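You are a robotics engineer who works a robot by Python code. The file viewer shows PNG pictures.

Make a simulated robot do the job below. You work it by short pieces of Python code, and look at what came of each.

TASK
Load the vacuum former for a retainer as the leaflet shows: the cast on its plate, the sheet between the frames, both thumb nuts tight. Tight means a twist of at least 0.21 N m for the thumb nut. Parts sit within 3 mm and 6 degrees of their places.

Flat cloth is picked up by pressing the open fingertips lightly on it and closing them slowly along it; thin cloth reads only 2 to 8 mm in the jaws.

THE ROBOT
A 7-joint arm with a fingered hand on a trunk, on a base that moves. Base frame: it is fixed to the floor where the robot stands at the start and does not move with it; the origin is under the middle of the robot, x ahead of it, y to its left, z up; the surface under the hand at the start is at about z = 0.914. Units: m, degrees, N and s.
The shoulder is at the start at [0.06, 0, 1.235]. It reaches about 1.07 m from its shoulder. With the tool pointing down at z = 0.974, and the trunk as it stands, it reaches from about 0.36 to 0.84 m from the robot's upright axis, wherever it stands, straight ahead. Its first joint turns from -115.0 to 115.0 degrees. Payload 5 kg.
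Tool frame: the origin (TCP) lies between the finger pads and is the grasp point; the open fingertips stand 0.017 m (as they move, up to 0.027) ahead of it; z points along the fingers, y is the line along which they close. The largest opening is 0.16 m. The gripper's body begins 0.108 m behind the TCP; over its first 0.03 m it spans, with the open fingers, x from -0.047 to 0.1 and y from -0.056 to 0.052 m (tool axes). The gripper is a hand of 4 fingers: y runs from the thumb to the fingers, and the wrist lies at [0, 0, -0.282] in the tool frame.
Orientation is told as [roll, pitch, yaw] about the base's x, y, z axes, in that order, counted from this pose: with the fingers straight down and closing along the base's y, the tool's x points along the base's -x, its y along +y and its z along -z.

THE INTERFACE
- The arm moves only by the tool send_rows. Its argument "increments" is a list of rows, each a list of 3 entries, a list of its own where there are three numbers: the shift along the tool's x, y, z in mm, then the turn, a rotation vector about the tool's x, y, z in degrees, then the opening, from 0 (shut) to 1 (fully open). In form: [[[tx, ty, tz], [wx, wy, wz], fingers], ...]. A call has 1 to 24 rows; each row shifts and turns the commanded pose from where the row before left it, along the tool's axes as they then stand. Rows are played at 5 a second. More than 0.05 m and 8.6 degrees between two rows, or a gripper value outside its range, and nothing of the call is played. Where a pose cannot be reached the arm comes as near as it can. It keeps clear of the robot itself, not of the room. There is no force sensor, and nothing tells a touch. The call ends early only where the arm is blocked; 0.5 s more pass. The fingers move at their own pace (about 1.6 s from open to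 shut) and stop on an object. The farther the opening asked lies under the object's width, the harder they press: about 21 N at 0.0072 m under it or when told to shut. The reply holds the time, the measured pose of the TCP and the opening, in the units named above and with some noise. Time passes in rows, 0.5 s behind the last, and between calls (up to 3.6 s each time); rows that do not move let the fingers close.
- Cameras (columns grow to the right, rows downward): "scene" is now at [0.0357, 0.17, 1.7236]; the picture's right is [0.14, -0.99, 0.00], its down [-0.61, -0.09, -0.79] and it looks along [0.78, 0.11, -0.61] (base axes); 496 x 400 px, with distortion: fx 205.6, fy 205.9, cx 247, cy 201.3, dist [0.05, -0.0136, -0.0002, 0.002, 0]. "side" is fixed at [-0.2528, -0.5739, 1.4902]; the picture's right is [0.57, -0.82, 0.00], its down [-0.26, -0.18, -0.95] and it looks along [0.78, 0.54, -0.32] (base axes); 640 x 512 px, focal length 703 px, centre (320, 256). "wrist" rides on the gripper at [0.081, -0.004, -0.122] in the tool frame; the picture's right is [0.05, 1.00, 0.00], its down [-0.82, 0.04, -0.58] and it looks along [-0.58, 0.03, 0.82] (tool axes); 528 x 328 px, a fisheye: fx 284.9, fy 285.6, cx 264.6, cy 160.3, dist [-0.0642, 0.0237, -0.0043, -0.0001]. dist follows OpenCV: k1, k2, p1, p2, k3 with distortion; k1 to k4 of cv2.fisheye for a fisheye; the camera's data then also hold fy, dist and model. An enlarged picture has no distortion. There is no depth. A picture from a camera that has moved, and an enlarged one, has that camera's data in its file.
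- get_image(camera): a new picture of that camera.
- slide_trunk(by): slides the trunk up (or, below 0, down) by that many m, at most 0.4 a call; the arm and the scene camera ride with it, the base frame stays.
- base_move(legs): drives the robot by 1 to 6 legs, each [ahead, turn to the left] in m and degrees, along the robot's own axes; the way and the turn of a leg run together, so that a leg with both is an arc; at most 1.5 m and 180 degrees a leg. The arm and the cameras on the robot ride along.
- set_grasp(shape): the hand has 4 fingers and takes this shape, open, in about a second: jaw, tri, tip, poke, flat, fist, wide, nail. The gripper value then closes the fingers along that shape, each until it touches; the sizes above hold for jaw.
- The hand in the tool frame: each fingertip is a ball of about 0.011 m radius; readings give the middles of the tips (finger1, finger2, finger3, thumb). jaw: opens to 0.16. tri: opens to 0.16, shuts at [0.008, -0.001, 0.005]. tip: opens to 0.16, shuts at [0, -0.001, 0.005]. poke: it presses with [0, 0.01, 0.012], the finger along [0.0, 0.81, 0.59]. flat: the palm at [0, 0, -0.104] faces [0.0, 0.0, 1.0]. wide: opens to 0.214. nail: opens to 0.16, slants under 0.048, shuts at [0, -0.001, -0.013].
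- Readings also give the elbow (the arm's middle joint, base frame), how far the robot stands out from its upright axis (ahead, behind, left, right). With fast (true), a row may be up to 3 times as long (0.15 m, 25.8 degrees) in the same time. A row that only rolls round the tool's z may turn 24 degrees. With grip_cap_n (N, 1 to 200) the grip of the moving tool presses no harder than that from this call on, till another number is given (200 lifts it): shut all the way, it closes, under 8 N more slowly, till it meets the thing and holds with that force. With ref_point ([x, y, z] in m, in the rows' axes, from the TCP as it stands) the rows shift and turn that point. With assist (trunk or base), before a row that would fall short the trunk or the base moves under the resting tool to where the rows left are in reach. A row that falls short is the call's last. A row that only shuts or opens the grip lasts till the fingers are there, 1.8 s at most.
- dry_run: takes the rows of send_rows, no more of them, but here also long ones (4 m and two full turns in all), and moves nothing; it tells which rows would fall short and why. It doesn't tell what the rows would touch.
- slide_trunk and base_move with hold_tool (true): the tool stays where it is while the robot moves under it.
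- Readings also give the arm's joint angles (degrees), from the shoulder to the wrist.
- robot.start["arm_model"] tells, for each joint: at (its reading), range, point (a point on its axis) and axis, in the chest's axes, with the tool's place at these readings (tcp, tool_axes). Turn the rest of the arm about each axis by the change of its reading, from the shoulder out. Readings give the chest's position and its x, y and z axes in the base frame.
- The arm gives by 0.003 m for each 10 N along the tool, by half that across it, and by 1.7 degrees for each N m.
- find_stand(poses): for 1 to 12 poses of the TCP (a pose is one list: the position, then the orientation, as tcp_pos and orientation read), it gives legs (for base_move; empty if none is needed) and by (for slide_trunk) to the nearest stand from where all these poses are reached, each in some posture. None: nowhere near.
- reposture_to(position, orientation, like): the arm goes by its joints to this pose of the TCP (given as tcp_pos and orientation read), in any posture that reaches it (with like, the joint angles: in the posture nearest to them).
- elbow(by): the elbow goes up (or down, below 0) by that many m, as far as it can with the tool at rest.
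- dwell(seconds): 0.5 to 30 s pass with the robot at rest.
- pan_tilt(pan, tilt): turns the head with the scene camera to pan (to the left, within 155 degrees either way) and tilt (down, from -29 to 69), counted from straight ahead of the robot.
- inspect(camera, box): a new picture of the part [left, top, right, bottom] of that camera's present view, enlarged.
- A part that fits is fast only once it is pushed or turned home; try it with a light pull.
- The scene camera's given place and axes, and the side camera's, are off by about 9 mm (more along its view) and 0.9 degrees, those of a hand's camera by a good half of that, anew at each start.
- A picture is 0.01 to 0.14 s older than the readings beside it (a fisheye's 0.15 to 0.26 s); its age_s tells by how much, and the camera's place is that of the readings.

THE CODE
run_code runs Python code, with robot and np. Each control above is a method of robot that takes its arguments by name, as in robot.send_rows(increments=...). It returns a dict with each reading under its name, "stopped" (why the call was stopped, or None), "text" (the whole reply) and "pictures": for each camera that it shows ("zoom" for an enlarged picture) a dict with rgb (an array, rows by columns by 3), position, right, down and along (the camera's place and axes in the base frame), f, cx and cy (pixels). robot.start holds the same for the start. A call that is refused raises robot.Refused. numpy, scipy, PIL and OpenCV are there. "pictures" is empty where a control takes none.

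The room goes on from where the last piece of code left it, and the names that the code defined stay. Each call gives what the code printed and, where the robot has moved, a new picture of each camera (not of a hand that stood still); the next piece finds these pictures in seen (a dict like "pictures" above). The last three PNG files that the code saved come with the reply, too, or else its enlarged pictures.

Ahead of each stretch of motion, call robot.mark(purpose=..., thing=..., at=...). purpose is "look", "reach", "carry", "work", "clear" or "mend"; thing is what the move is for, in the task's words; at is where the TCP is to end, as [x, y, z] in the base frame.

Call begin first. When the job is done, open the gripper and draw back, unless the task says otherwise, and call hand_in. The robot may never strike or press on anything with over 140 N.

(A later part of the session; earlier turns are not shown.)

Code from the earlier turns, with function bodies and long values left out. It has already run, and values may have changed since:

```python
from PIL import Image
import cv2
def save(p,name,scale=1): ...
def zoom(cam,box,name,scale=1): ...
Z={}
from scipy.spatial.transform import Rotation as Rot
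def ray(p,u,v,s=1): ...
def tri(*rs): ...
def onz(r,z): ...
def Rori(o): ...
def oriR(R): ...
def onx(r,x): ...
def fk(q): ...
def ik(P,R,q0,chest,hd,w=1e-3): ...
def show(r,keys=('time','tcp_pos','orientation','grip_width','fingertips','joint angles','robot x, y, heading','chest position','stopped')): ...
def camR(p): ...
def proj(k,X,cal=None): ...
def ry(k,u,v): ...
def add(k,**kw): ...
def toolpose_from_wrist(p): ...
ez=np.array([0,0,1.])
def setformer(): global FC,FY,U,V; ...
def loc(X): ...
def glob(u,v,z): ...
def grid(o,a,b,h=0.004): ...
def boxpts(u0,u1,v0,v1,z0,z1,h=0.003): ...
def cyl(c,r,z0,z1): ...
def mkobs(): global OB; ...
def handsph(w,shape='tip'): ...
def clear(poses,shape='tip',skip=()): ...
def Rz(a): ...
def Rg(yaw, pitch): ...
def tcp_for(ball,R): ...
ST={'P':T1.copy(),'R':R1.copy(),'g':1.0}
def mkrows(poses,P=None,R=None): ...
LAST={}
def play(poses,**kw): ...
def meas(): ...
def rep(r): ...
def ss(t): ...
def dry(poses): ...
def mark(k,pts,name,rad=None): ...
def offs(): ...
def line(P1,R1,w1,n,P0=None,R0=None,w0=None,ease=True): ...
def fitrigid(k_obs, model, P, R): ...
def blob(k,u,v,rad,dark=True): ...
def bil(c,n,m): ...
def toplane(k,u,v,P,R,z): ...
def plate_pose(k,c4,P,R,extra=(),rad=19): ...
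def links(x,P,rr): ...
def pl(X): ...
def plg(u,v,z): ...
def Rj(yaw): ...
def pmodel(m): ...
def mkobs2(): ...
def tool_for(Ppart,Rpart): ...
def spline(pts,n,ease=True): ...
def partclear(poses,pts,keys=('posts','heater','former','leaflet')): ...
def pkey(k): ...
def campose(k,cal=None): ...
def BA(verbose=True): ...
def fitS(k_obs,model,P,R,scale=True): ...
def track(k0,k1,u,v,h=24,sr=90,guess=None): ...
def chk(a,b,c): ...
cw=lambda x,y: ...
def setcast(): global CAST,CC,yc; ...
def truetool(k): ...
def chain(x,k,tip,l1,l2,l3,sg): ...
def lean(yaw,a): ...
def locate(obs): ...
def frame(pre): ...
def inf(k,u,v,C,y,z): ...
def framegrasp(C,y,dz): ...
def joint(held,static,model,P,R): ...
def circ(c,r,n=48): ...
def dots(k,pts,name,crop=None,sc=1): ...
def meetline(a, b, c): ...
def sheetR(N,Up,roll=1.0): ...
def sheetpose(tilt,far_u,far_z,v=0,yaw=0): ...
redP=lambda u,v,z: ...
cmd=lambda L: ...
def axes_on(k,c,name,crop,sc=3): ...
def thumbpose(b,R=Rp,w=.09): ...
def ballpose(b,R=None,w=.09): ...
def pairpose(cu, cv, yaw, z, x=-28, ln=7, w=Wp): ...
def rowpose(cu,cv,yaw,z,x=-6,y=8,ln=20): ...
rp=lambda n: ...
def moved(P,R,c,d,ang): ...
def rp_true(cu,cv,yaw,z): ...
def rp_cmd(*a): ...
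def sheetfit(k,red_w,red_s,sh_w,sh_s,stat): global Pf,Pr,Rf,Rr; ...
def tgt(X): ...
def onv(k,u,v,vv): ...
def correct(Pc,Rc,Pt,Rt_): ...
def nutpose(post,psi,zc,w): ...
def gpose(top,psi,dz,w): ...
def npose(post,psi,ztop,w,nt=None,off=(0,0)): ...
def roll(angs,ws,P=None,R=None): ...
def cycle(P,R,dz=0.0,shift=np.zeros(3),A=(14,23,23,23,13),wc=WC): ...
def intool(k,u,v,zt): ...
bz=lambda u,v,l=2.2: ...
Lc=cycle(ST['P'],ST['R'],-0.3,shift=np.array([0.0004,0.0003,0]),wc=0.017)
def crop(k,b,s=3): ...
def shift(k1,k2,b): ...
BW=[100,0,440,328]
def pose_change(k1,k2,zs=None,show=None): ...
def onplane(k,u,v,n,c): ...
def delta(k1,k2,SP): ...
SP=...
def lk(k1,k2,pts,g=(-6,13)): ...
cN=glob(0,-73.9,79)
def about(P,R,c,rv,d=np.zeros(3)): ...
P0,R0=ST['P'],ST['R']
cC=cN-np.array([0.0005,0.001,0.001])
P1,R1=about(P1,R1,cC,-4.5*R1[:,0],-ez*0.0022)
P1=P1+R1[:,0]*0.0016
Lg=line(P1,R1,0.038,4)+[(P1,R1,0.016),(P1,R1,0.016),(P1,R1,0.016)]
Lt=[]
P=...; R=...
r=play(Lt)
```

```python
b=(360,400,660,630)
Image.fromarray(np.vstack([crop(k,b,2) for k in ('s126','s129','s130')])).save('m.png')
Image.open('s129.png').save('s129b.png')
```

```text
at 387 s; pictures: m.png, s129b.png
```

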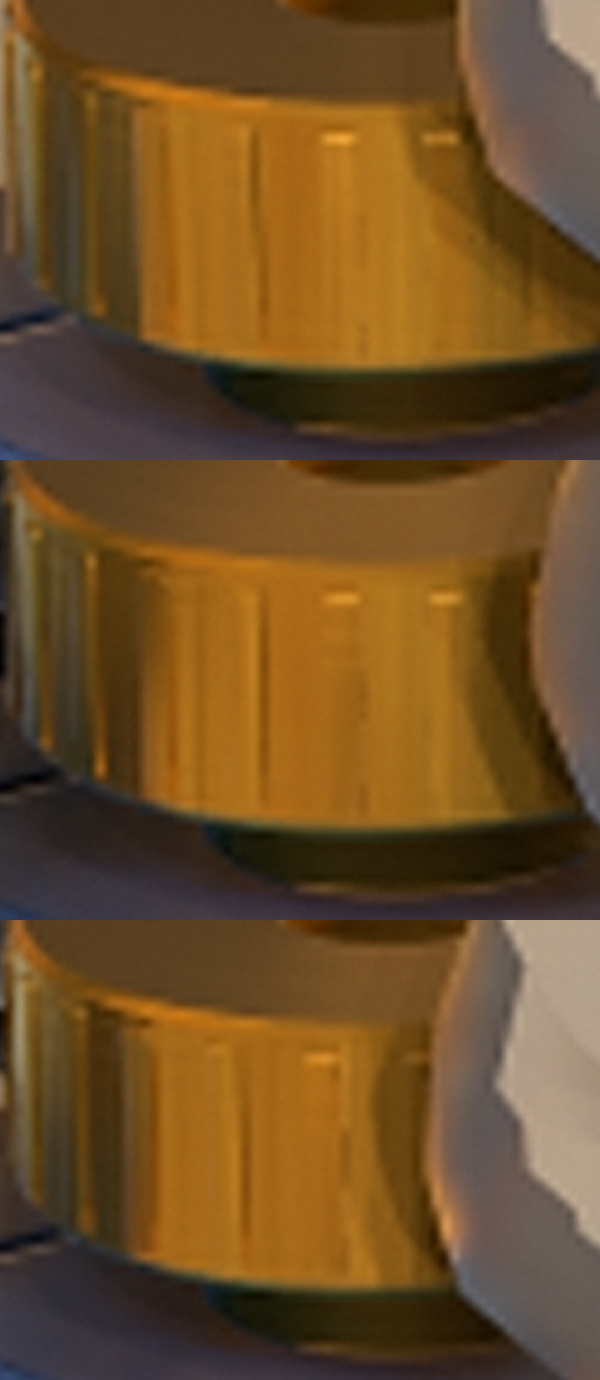

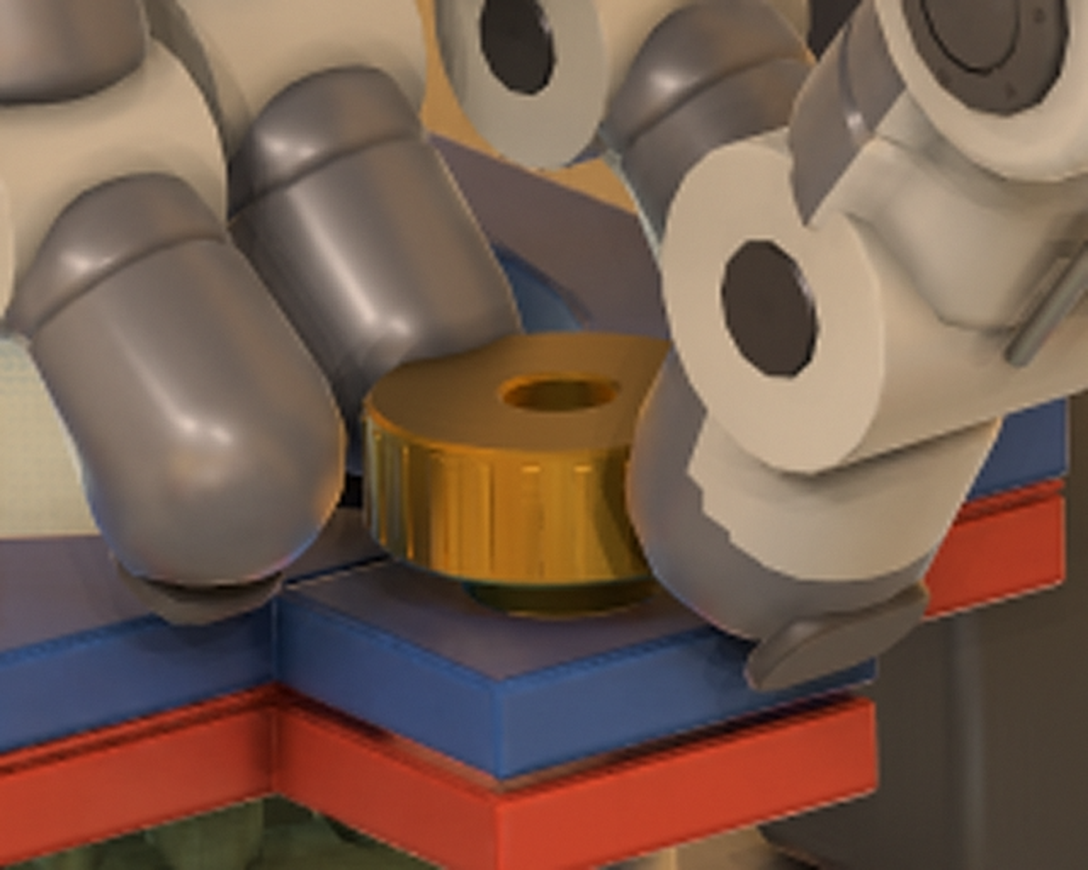

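```python
robot.mark(purpose='clear',thing='thumb nut',at=ST['P'].round(3).tolist())
r=play([(ST['P'],ST['R'],0.040)]);rep(r)
Z['w131']=zoom('wrist',BW,'w131.png',2);Z['s131']=zoom('side',[252,254,270,269],'s131.png',1.7)
Image.open('w130.png').save('w130b.png')
```

```text
t 388.3 tcp [0.8258, 0.3257, 1.0261] [4.4, -0.2, -22.0] w 0.0404 q [14.8, 51.0, 13.9, 79.1, -24.2, 58.0, -84.4] stop None
 tips [0.0, 0.03, 0.0059] [0.0005, -0.0332, 0.0037]  cam-derived minus commanded mm [1.61 0.22 1.42] rot [-0.15 -0.21 -0.12] read-cmd [1.1 1.2 0.1] chest [0.1073, 0.3783, 1.3076]
at 388 s; pictures: scene, wrist, side, w131.png, s131.png, w130b.png
```

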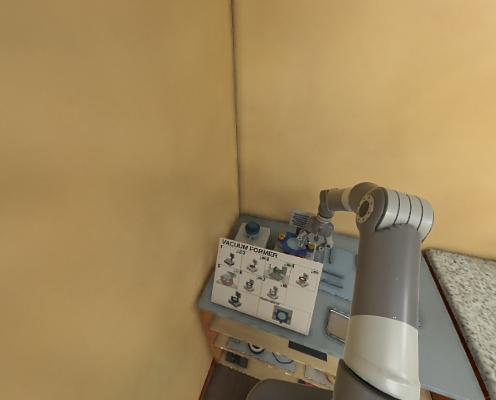

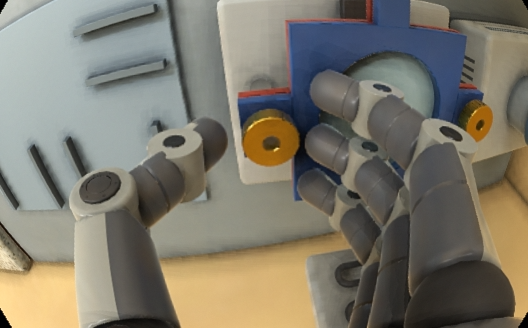

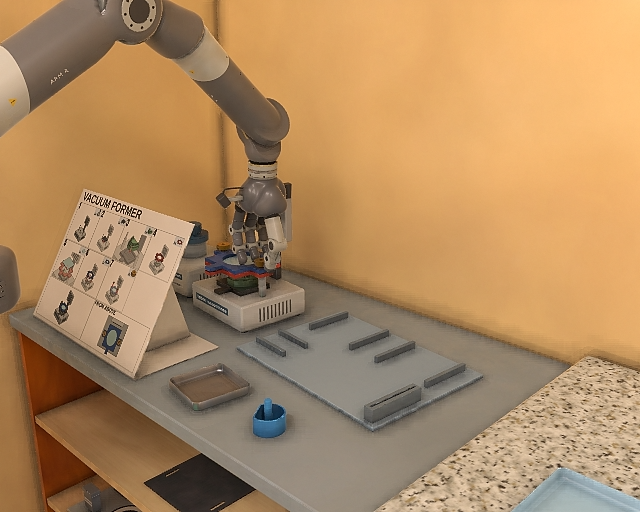

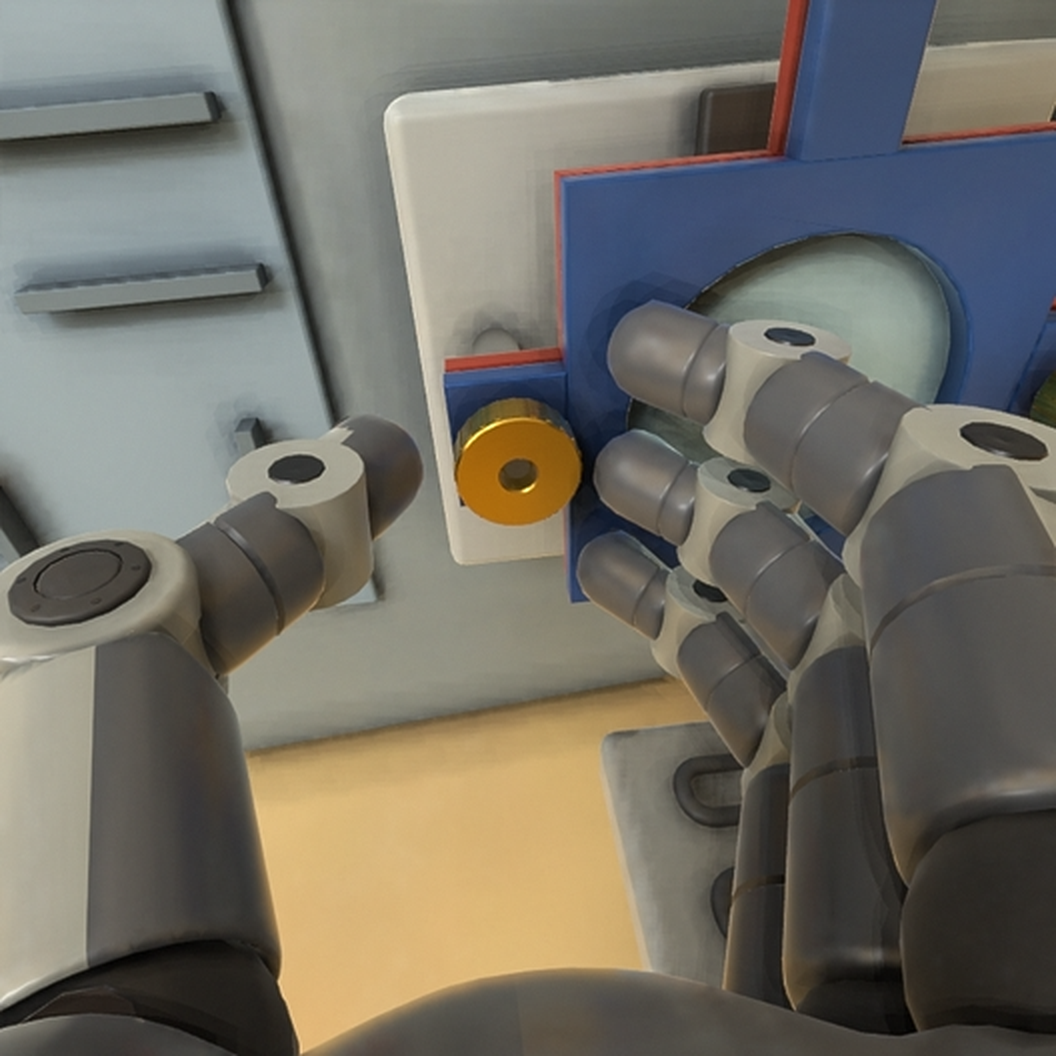

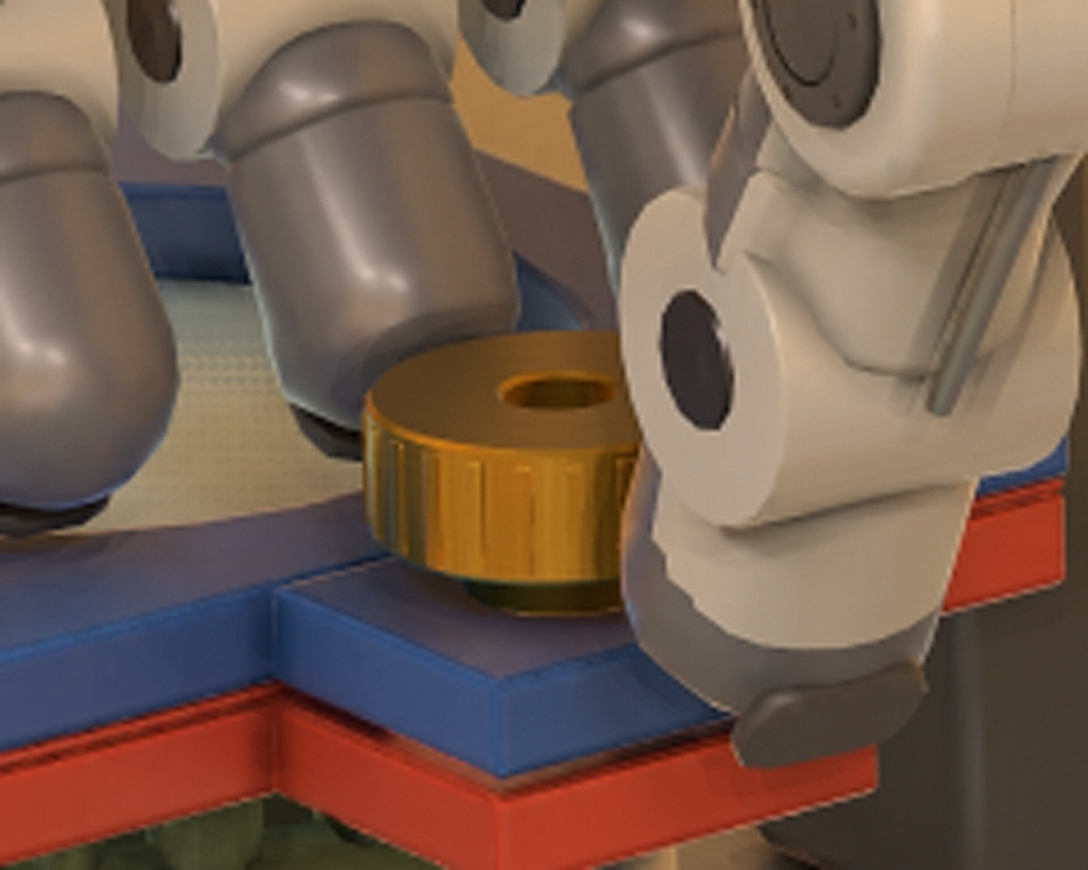

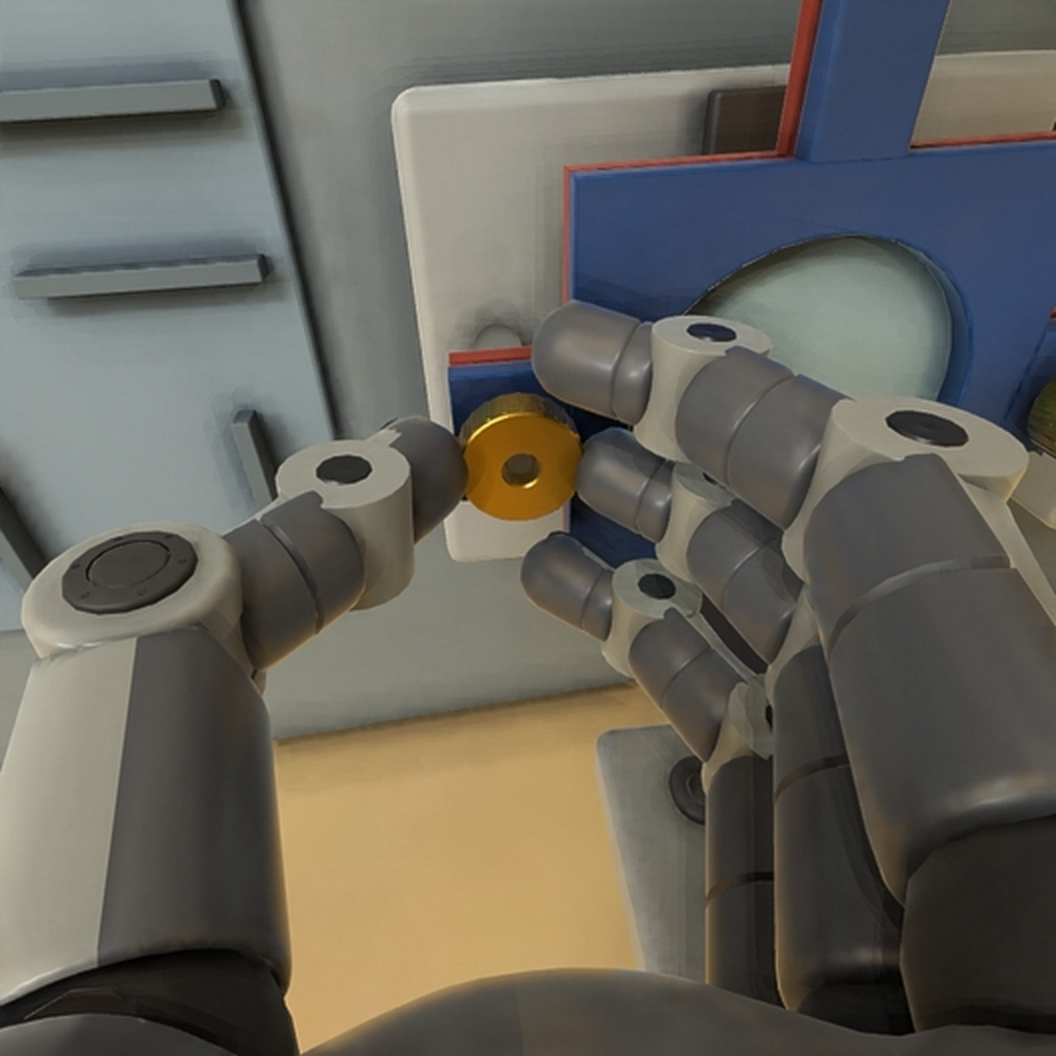

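```python
print(Lc[-1][0],intool('w122',511,468,3.5))
P0,R0=ST['P'],ST['R']
RG=Lc[-1][1]@Rot.from_euler('z',-55,degrees=True).as_matrix();PG=Lc[-1][0]+np.array([-0.0003,0.0,-0.0008]);print(oriR(RG))
pts=[P0,P0+[0,-0.001,0.016],glob(-4,-62,114),glob(-8,0,118),glob(-4,58,115),PG+[0,-0.001,0.022],PG+[0,0,0.008],PG]
n=17
Ps,t=spline(pts,n,1)
rv=Rot.from_matrix(RG@R0.T).as_rotvec();s=ss(np.clip((np.arange(1,n+1)-2)/(n-6),0,1))
L=[(Ps[i],Rot.from_rotvec(rv*s[i]).as_matrix()@R0,0.044 if 1<i<n-2 else 0.041) for i in range(n)]
dry(L)
cs=[clear([l],'jaw',skip=('sheet',)) for l in L]
print([(c['nuts'][0],c['heater'][0],c['red'][0]) for c in cs])
if min(c['nuts'][0] for c in cs)>1.5 and min(c['heater'][0] for c in cs)>10:
    robot.mark(purpose='reach',thing='thumb nut',at=PG.round(3).tolist())
    r=play(L);rep(r)
    Z['s132']=zoom('side',[203,236,243,268],'s132.png',1.7)
    Z['w132']=zoom('wrist',[170,40,380,250],'w132.png',2)
```

```text
[0.8648 0.469  1.0281] [0.8413 0.1953 3.5   ]
[ -0.1911   0.1611 -13.0003]
max step 16.276740889993917 1.3543481679391014 17
every row is in reach
fingertips at the last pose, as now bent (base frame): [[0.842, 0.506, 1.022], [0.871, 0.499, 1.022], [0.9, 0.492, 1.022], [0.857, 0.438, 1.024]]
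[(np.float64(0.7), np.float64(21.5), np.float64(7.6)), (np.float64(4.3), np.float64(21.4), np.float64(15.2)), (np.float64(13.2), np.float64(22.1), np.float64(23.9)), (np.float64(16.1), np.float64(24.8), np.float64(32.3)), (np.float64(16.5), np.float64(27.6), np.float64(34.6)), (np.float64(18.2), np.float64(29.9), np.float64(35.7)), (np.float64(19.5), np.float64(31.8), np.float64(35.2)), (np.float64(24.2), np.float64(33.3), np.float64(36.1)), (np.float64(27.2), np.float64(36.0), np.float64(36.3)), (np.float64(20.6), np.float64(40.3), np.float64(35.7)), (np.float64(19.0), np.float64(45.0), np.float64(35.8)), (np.float64(17.8), np.float64(45.8), np.float64(35.1)), (np.float64(16.0), np.float64(42.2), np.float64(32.8)), (np.float64(12.3), np.float64(35.3), np.float64(25.0)), (np.float64(6.8), np.float64(31.3), np.float64(15.8)), (np.float64(2.8), np.float64(28.8), np.float64(7.7)), (np.float64(2.8), np.float64(26.5), np.float64(2.3))]
at 388 s; pictures: scene, wrist, side
```

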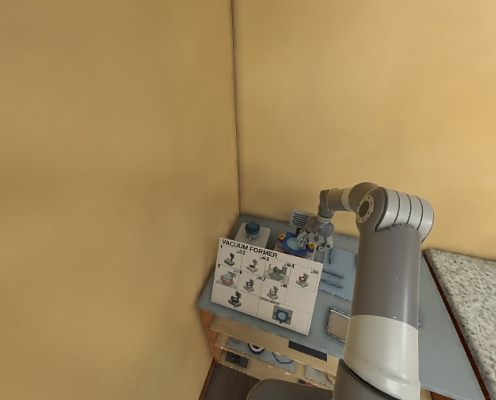

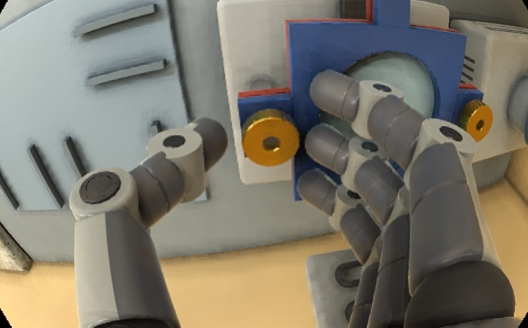

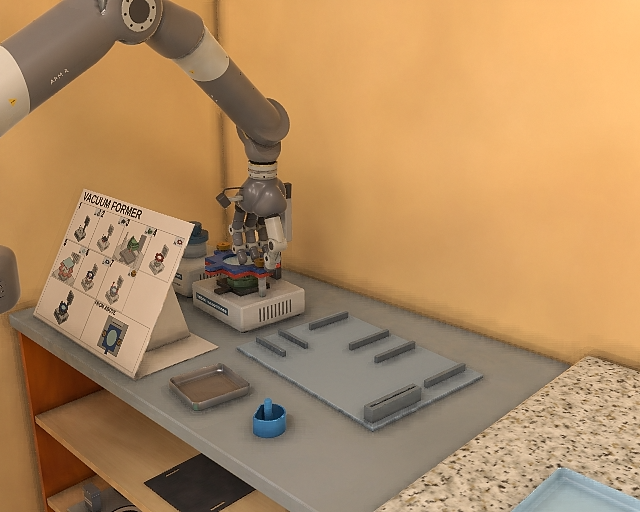

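```python
L=[(p,r_,0.046 if i<n-2 else 0.041) for i,(p,r_,w) in enumerate(L)]
robot.mark(purpose='reach',thing='thumb nut',at=PG.round(3).tolist())
r=play(L);rep(r)
Z['s132']=zoom('side',[203,236,243,268],'s132.png',1.7)
Z['w132']=zoom('wrist',[170,40,380,250],'w132.png',2)
```

```text
t 392.2 tcp [0.8655, 0.4694, 1.027] [0.1, 0.2, -12.7] w 0.0413 q [-1.1, 58.3, 13.0, 63.9, -31.8, 69.6, -82.4] stop None
 tips [0.0002, 0.0312, 0.0061] [0.0001, -0.0326, 0.0043]  cam-derived minus commanded mm [1.09 0.51 1.77] rot [0.18 0.02 0.32] read-cmd [ 1.   0.4 -0.3] chest [0.1073, 0.3784, 1.3076]
at 392 s; pictures: scene, wrist, side, s132.png, w132.png
```

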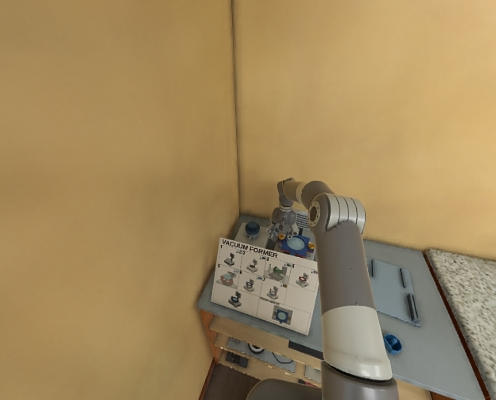

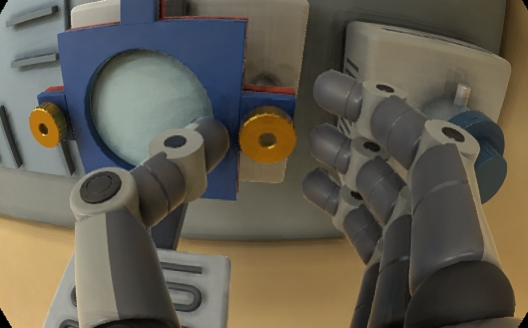

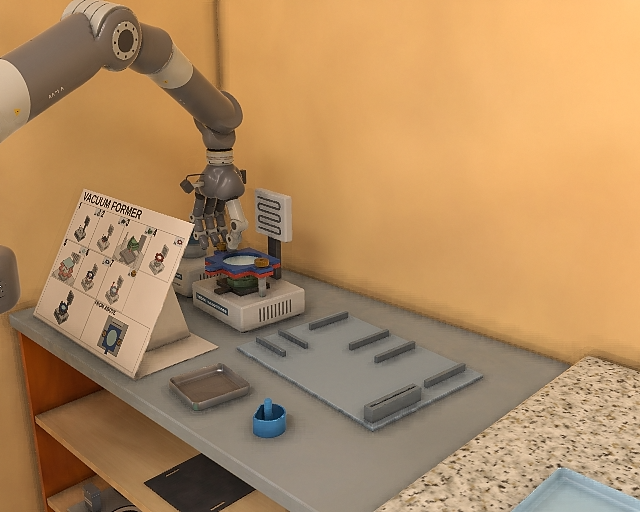

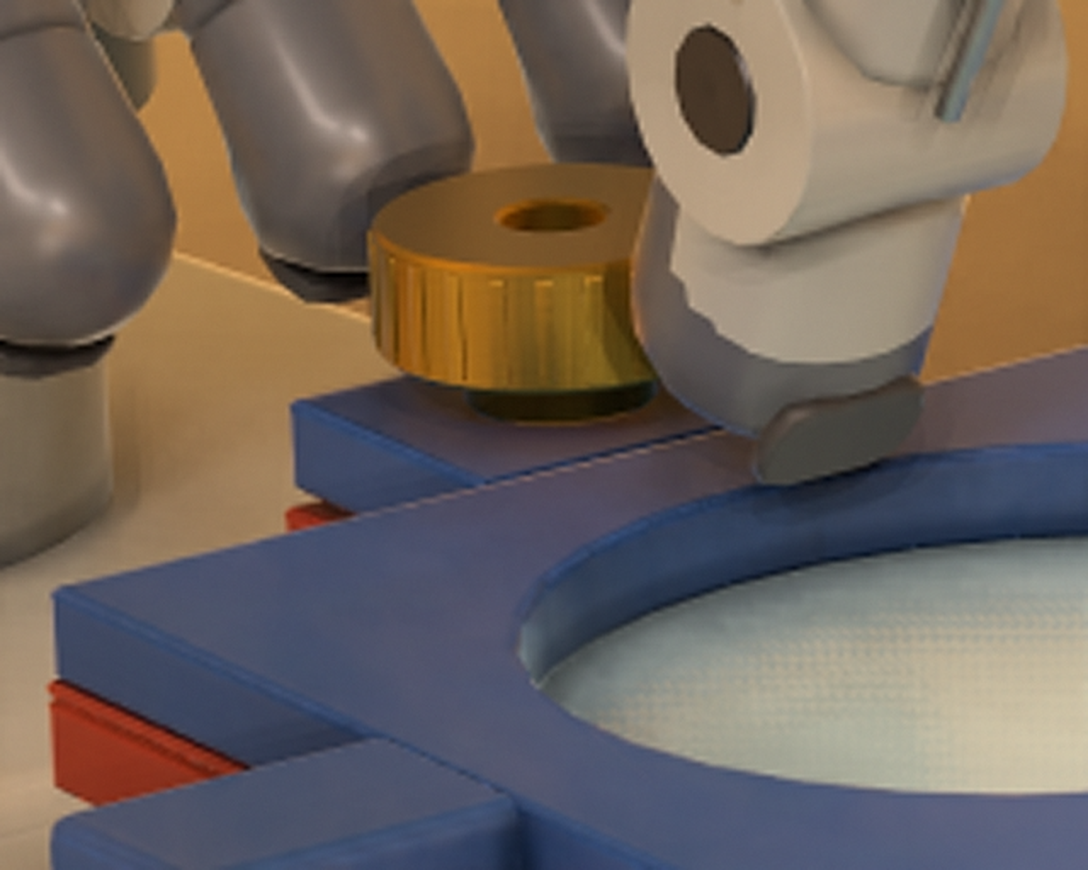

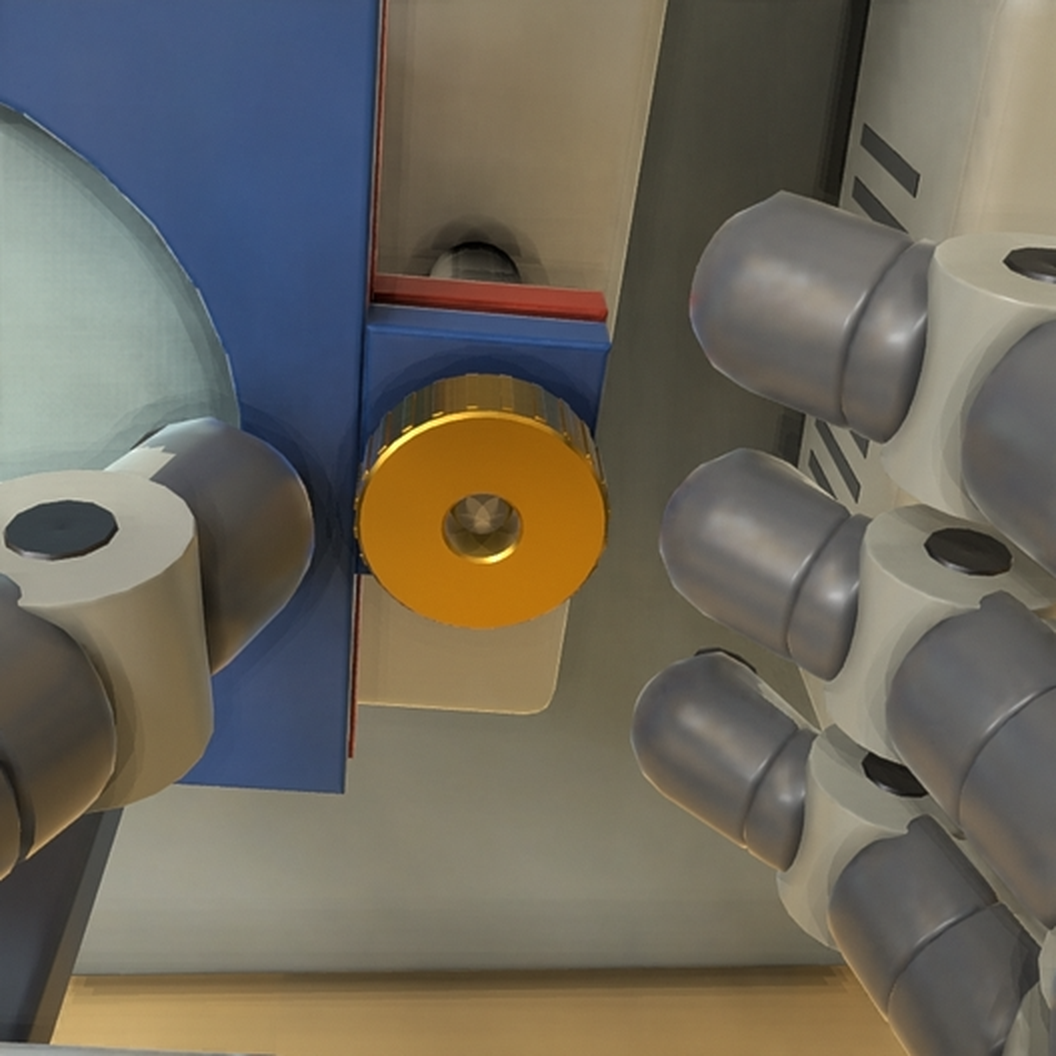

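```python
Pc=np.array(LAST['r']['tcp_pos']);Rc=ST['R']
for y in (-33,-36,-39):
    X=onplane('s132',835,475,Rc[:,1],Pc+Rc[:,1]*y/1000);print(y,loc(X),Rc.T@(X-Pc)*1000)
print(intool('w132',483,527,3),intool('w129z',568,618,3),intool('w130z',557,617,3))
print(proj('s132',glob(0,73.9,80.9)))
mark('s132',[Pc+Rc@np.array(x)/1000 for x in [(0,-32.6,4.3),(0,31.2,6.1),(30,31.2,6)]],'m.png',0.011)
```

```text
-33 [ 4.8066 40.21   65.7776] [ -2.6052 -33.      16.9905]
-36 [ 2.8463 37.1393 66.9509] [ -0.5295 -36.      15.8331]
-39 [ 0.886  34.0687 68.1241] [  1.5462 -39.      14.6757]
[1.1402 0.1042 3.    ] [0.4821 3.2242 3.    ] [0.5142 2.7189 3.    ]
[553.4126 217.118 ]
at 392 s; pictures: m.png
```

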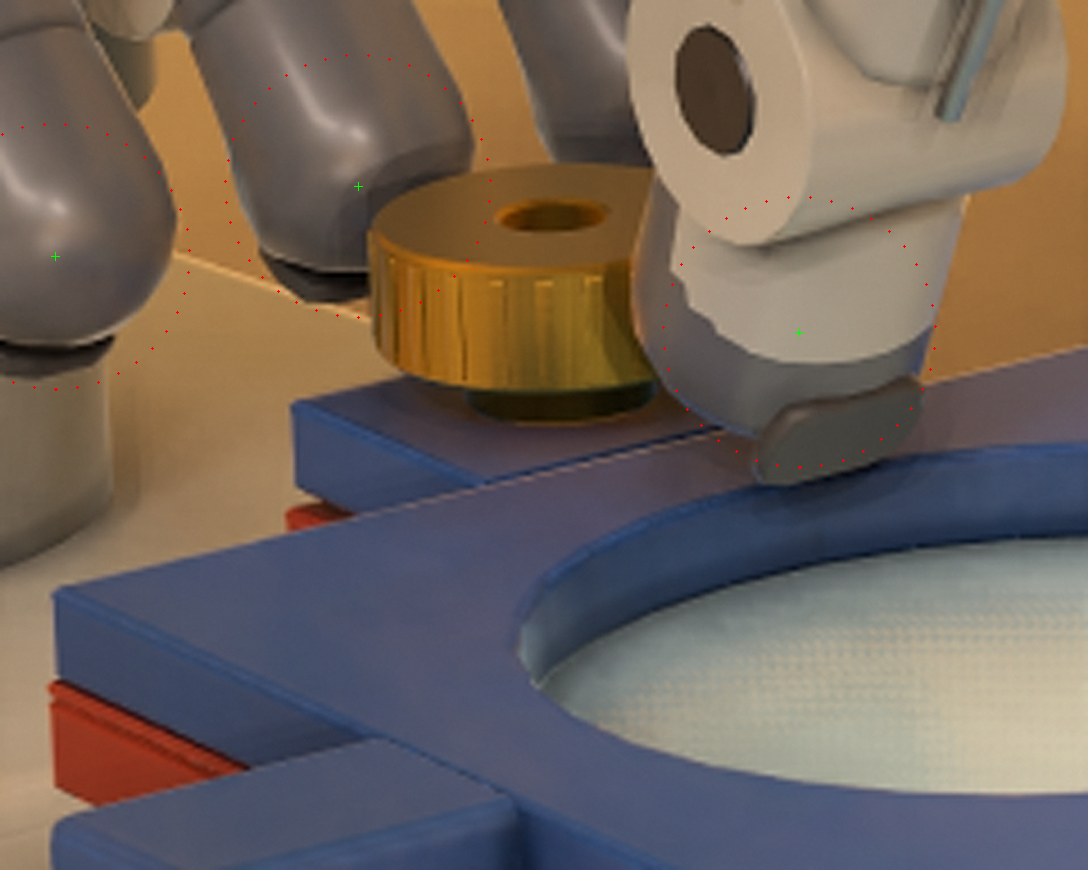

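```python
P0,R1=ST['P'],ST['R']
tl=lambda x,y,z:P0+R1@np.array([x,y,z])/1000
P1=tl(1.2,-1.4,2.0)
Lg=[(tl(.8,-.8,.3),R1,0.033),(tl(1.2,-1.4,1.0),R1,0.031),(P1,R1,0.031),(P1,R1,0.016),(P1,R1,0.016),(P1,R1,0.016)]
cL=P1+R1@np.array([0,.002,.004])
Lt=[];P,R=P1,R1
for a in (1.5,3,3,2,1,0.7,0.7):
    P,R=about(P,R,cL,[0,0,-a]);Lt.append((P,R,0.016))
robot.mark(purpose='work',thing='thumb nut',at=P1.round(3).tolist())
r=play(Lg);rep(r);print(r['fingertips'])
Z['w133z']=zoom('wrist',[225,90,315,180],'w133z.png',2);Z['s133']=zoom('side',[203,236,243,268],'s133.png',1.7)
r=play(Lt);rep(r);print(r['fingertips'])
Z['w134']=zoom('wrist',BW,'w134.png',2);Z['w134z']=zoom('wrist',[225,90,315,180],'w134z.png',2);Z['s134']=zoom('side',[203,236,243,268],'s134.png',1.7)
b=(360,220,660,450)
Image.fromarray(np.vstack([crop(k,b,2) for k in ('s132','s133','s134')])).save('m.png')
```

```text
t 394.1 tcp [0.8635, 0.4664, 1.0271] [0.1, 0.1, -12.8] w 0.0228 q [-0.7, 58.1, 13.0, 64.5, -31.7, 69.1, -82.3] stop None
 tips [-0.0003, 0.0259, 0.0069] [-0.0003, -0.0208, 0.0042]  cam-derived minus commanded mm [ 0.39 -1.16  1.58] rot [0.2  0.01 0.24] read-cmd [ 0.5 -1.5  1.8] chest [0.107, 0.3779, 1.3076]
[[0.0298, 0.0128, 0.0023], [-0.0003, 0.0259, 0.0069], [-0.03, 0.0143, 0.0023], [-0.0003, -0.0208, 0.0042]]
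t 395.6 tcp [0.8629, 0.468, 1.0263] [0.1, -0.1, -24.0] w 0.022 q [-1.9, 57.6, 10.9, 65.2, -29.5, 68.2, -71.6] stop None
 tips [-0.0003, 0.0259, 0.0069] [-0.0003, -0.0208, 0.0042]  cam-derived minus commanded mm [-0.21 -2.13  2.69] rot [ 0.05 -0.29  0.89] read-cmd [ 0.2 -0.   1. ] chest [0.1071, 0.3779, 1.3076]
[[0.0298, 0.0128, 0.0023], [-0.0003, 0.0259, 0.0069], [-0.03, 0.0143, 0.0023], [-0.0003, -0.0208, 0.0042]]
at 396 s; pictures: scene, wrist, side, w134z.png, s134.png, m.png
```

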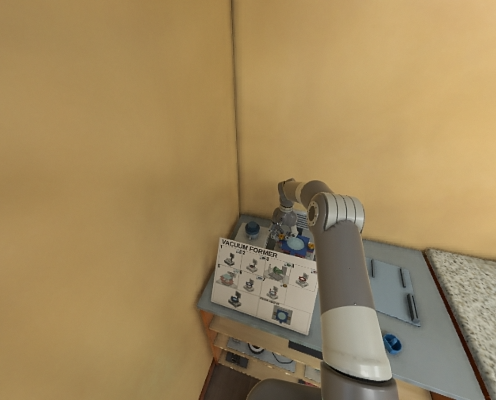

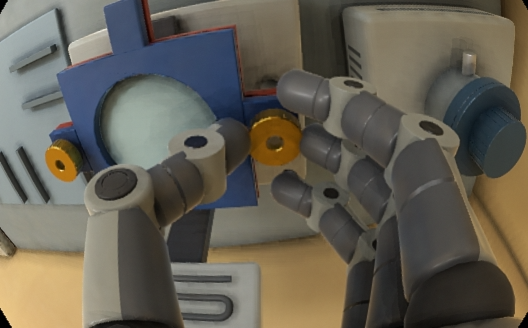

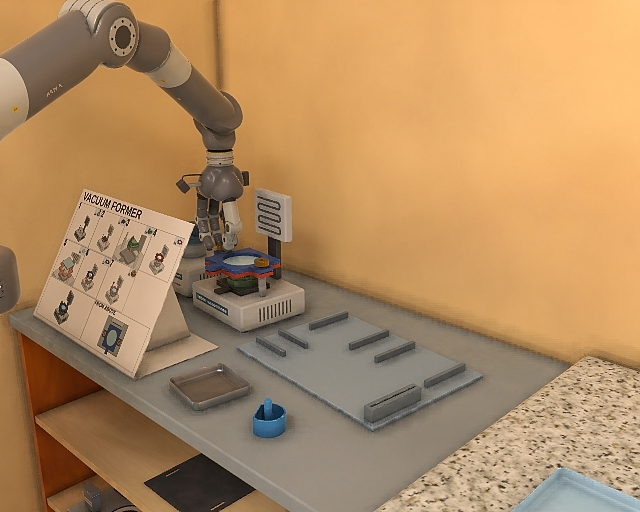

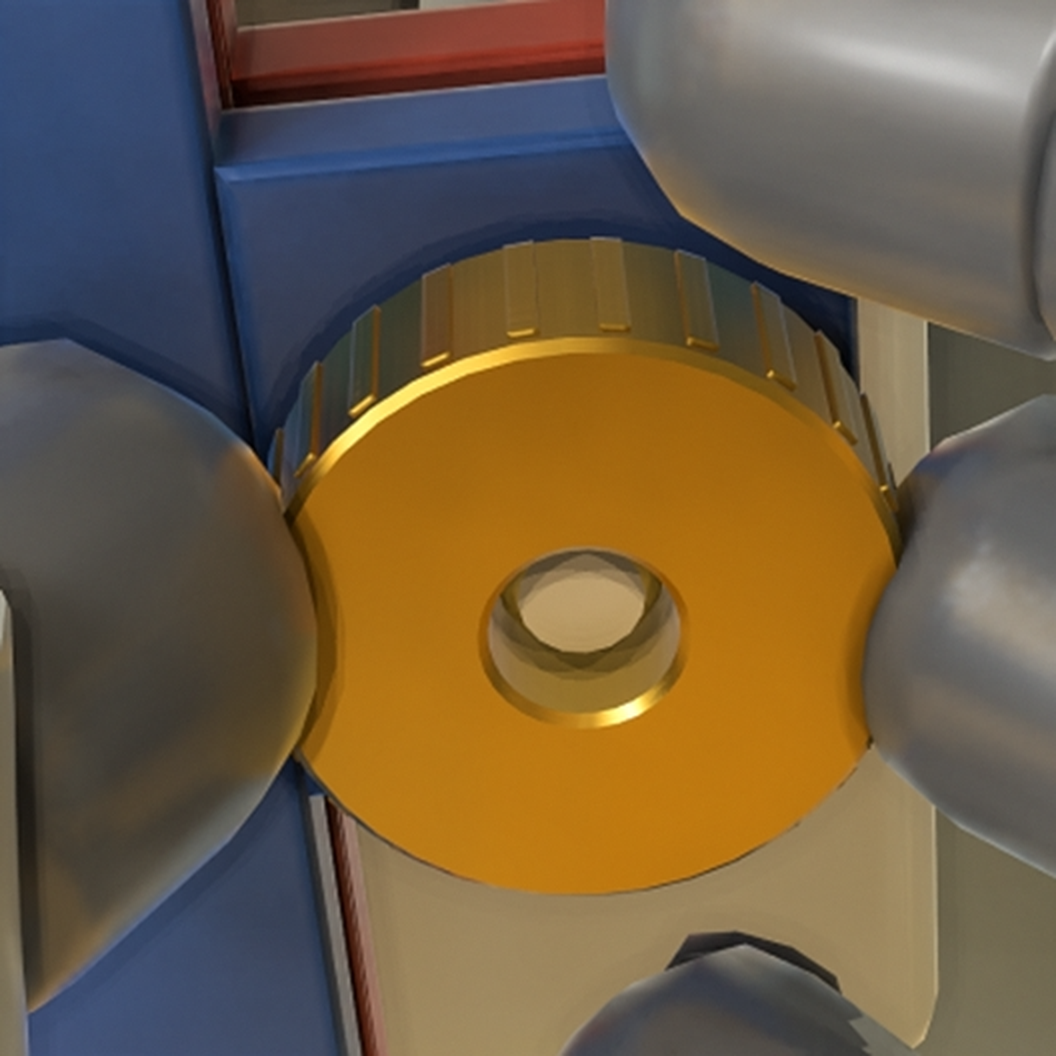

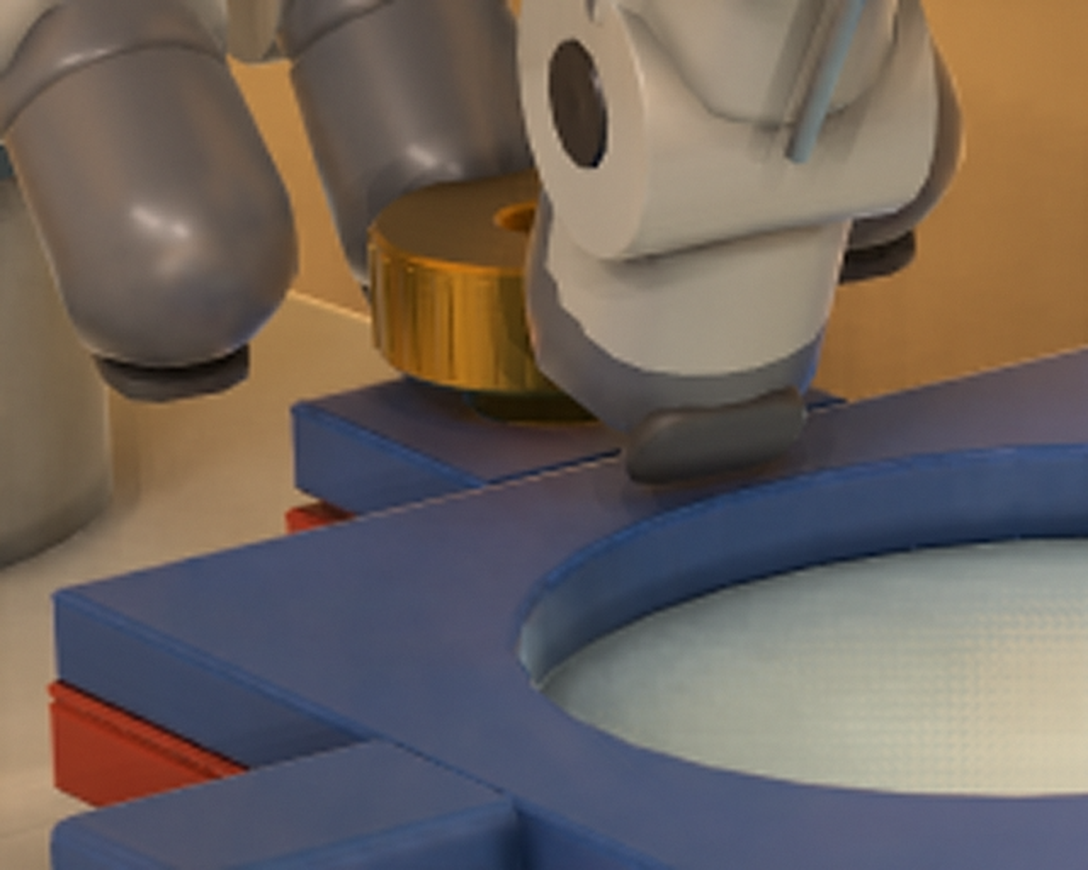

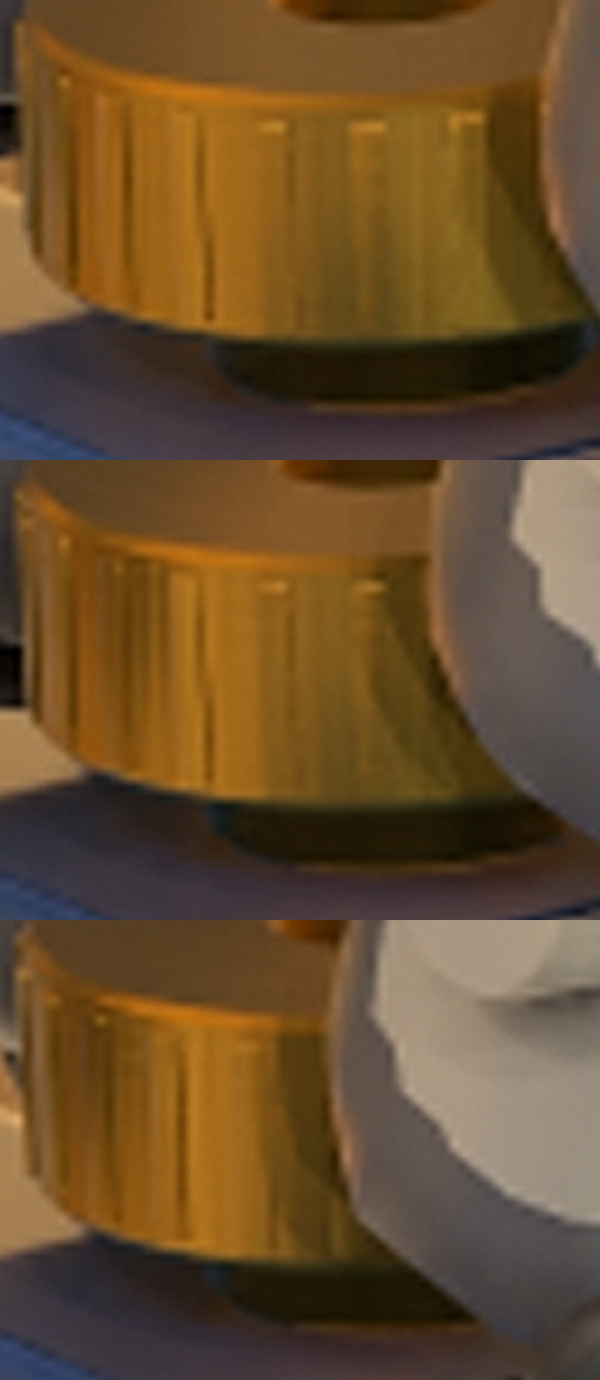

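```python
robot.mark(purpose='clear',thing='thumb nut',at=ST['P'].round(3).tolist())
r=play([(ST['P'],ST['R'],0.044)]);rep(r)
Z['w135']=zoom('wrist',BW,'w135.png',2);Z['s135']=zoom('side',[203,236,243,268],'s135.png',1.7)
Image.fromarray(np.vstack([crop(k,b,2) for k in ('s132','s134','s135')])).save('m.png')
```

```text
t 396.9 tcp [0.8616, 0.4686, 1.026] [0.1, 0.0, -24.7] w 0.0444 q [-2.0, 57.5, 10.8, 65.4, -29.3, 68.0, -70.9] stop None
 tips [-0.0004, 0.0332, 0.0064] [-0.0001, -0.0338, 0.0044]  cam-derived minus commanded mm [-0.24  0.46  1.93] rot [ 0.02 -0.31  0.17] read-cmd [-1.1  0.6  0.7] chest [0.1073, 0.3784, 1.3076]
at 397 s; pictures: scene, wrist, side, w135.png, s135.png, m.png
```

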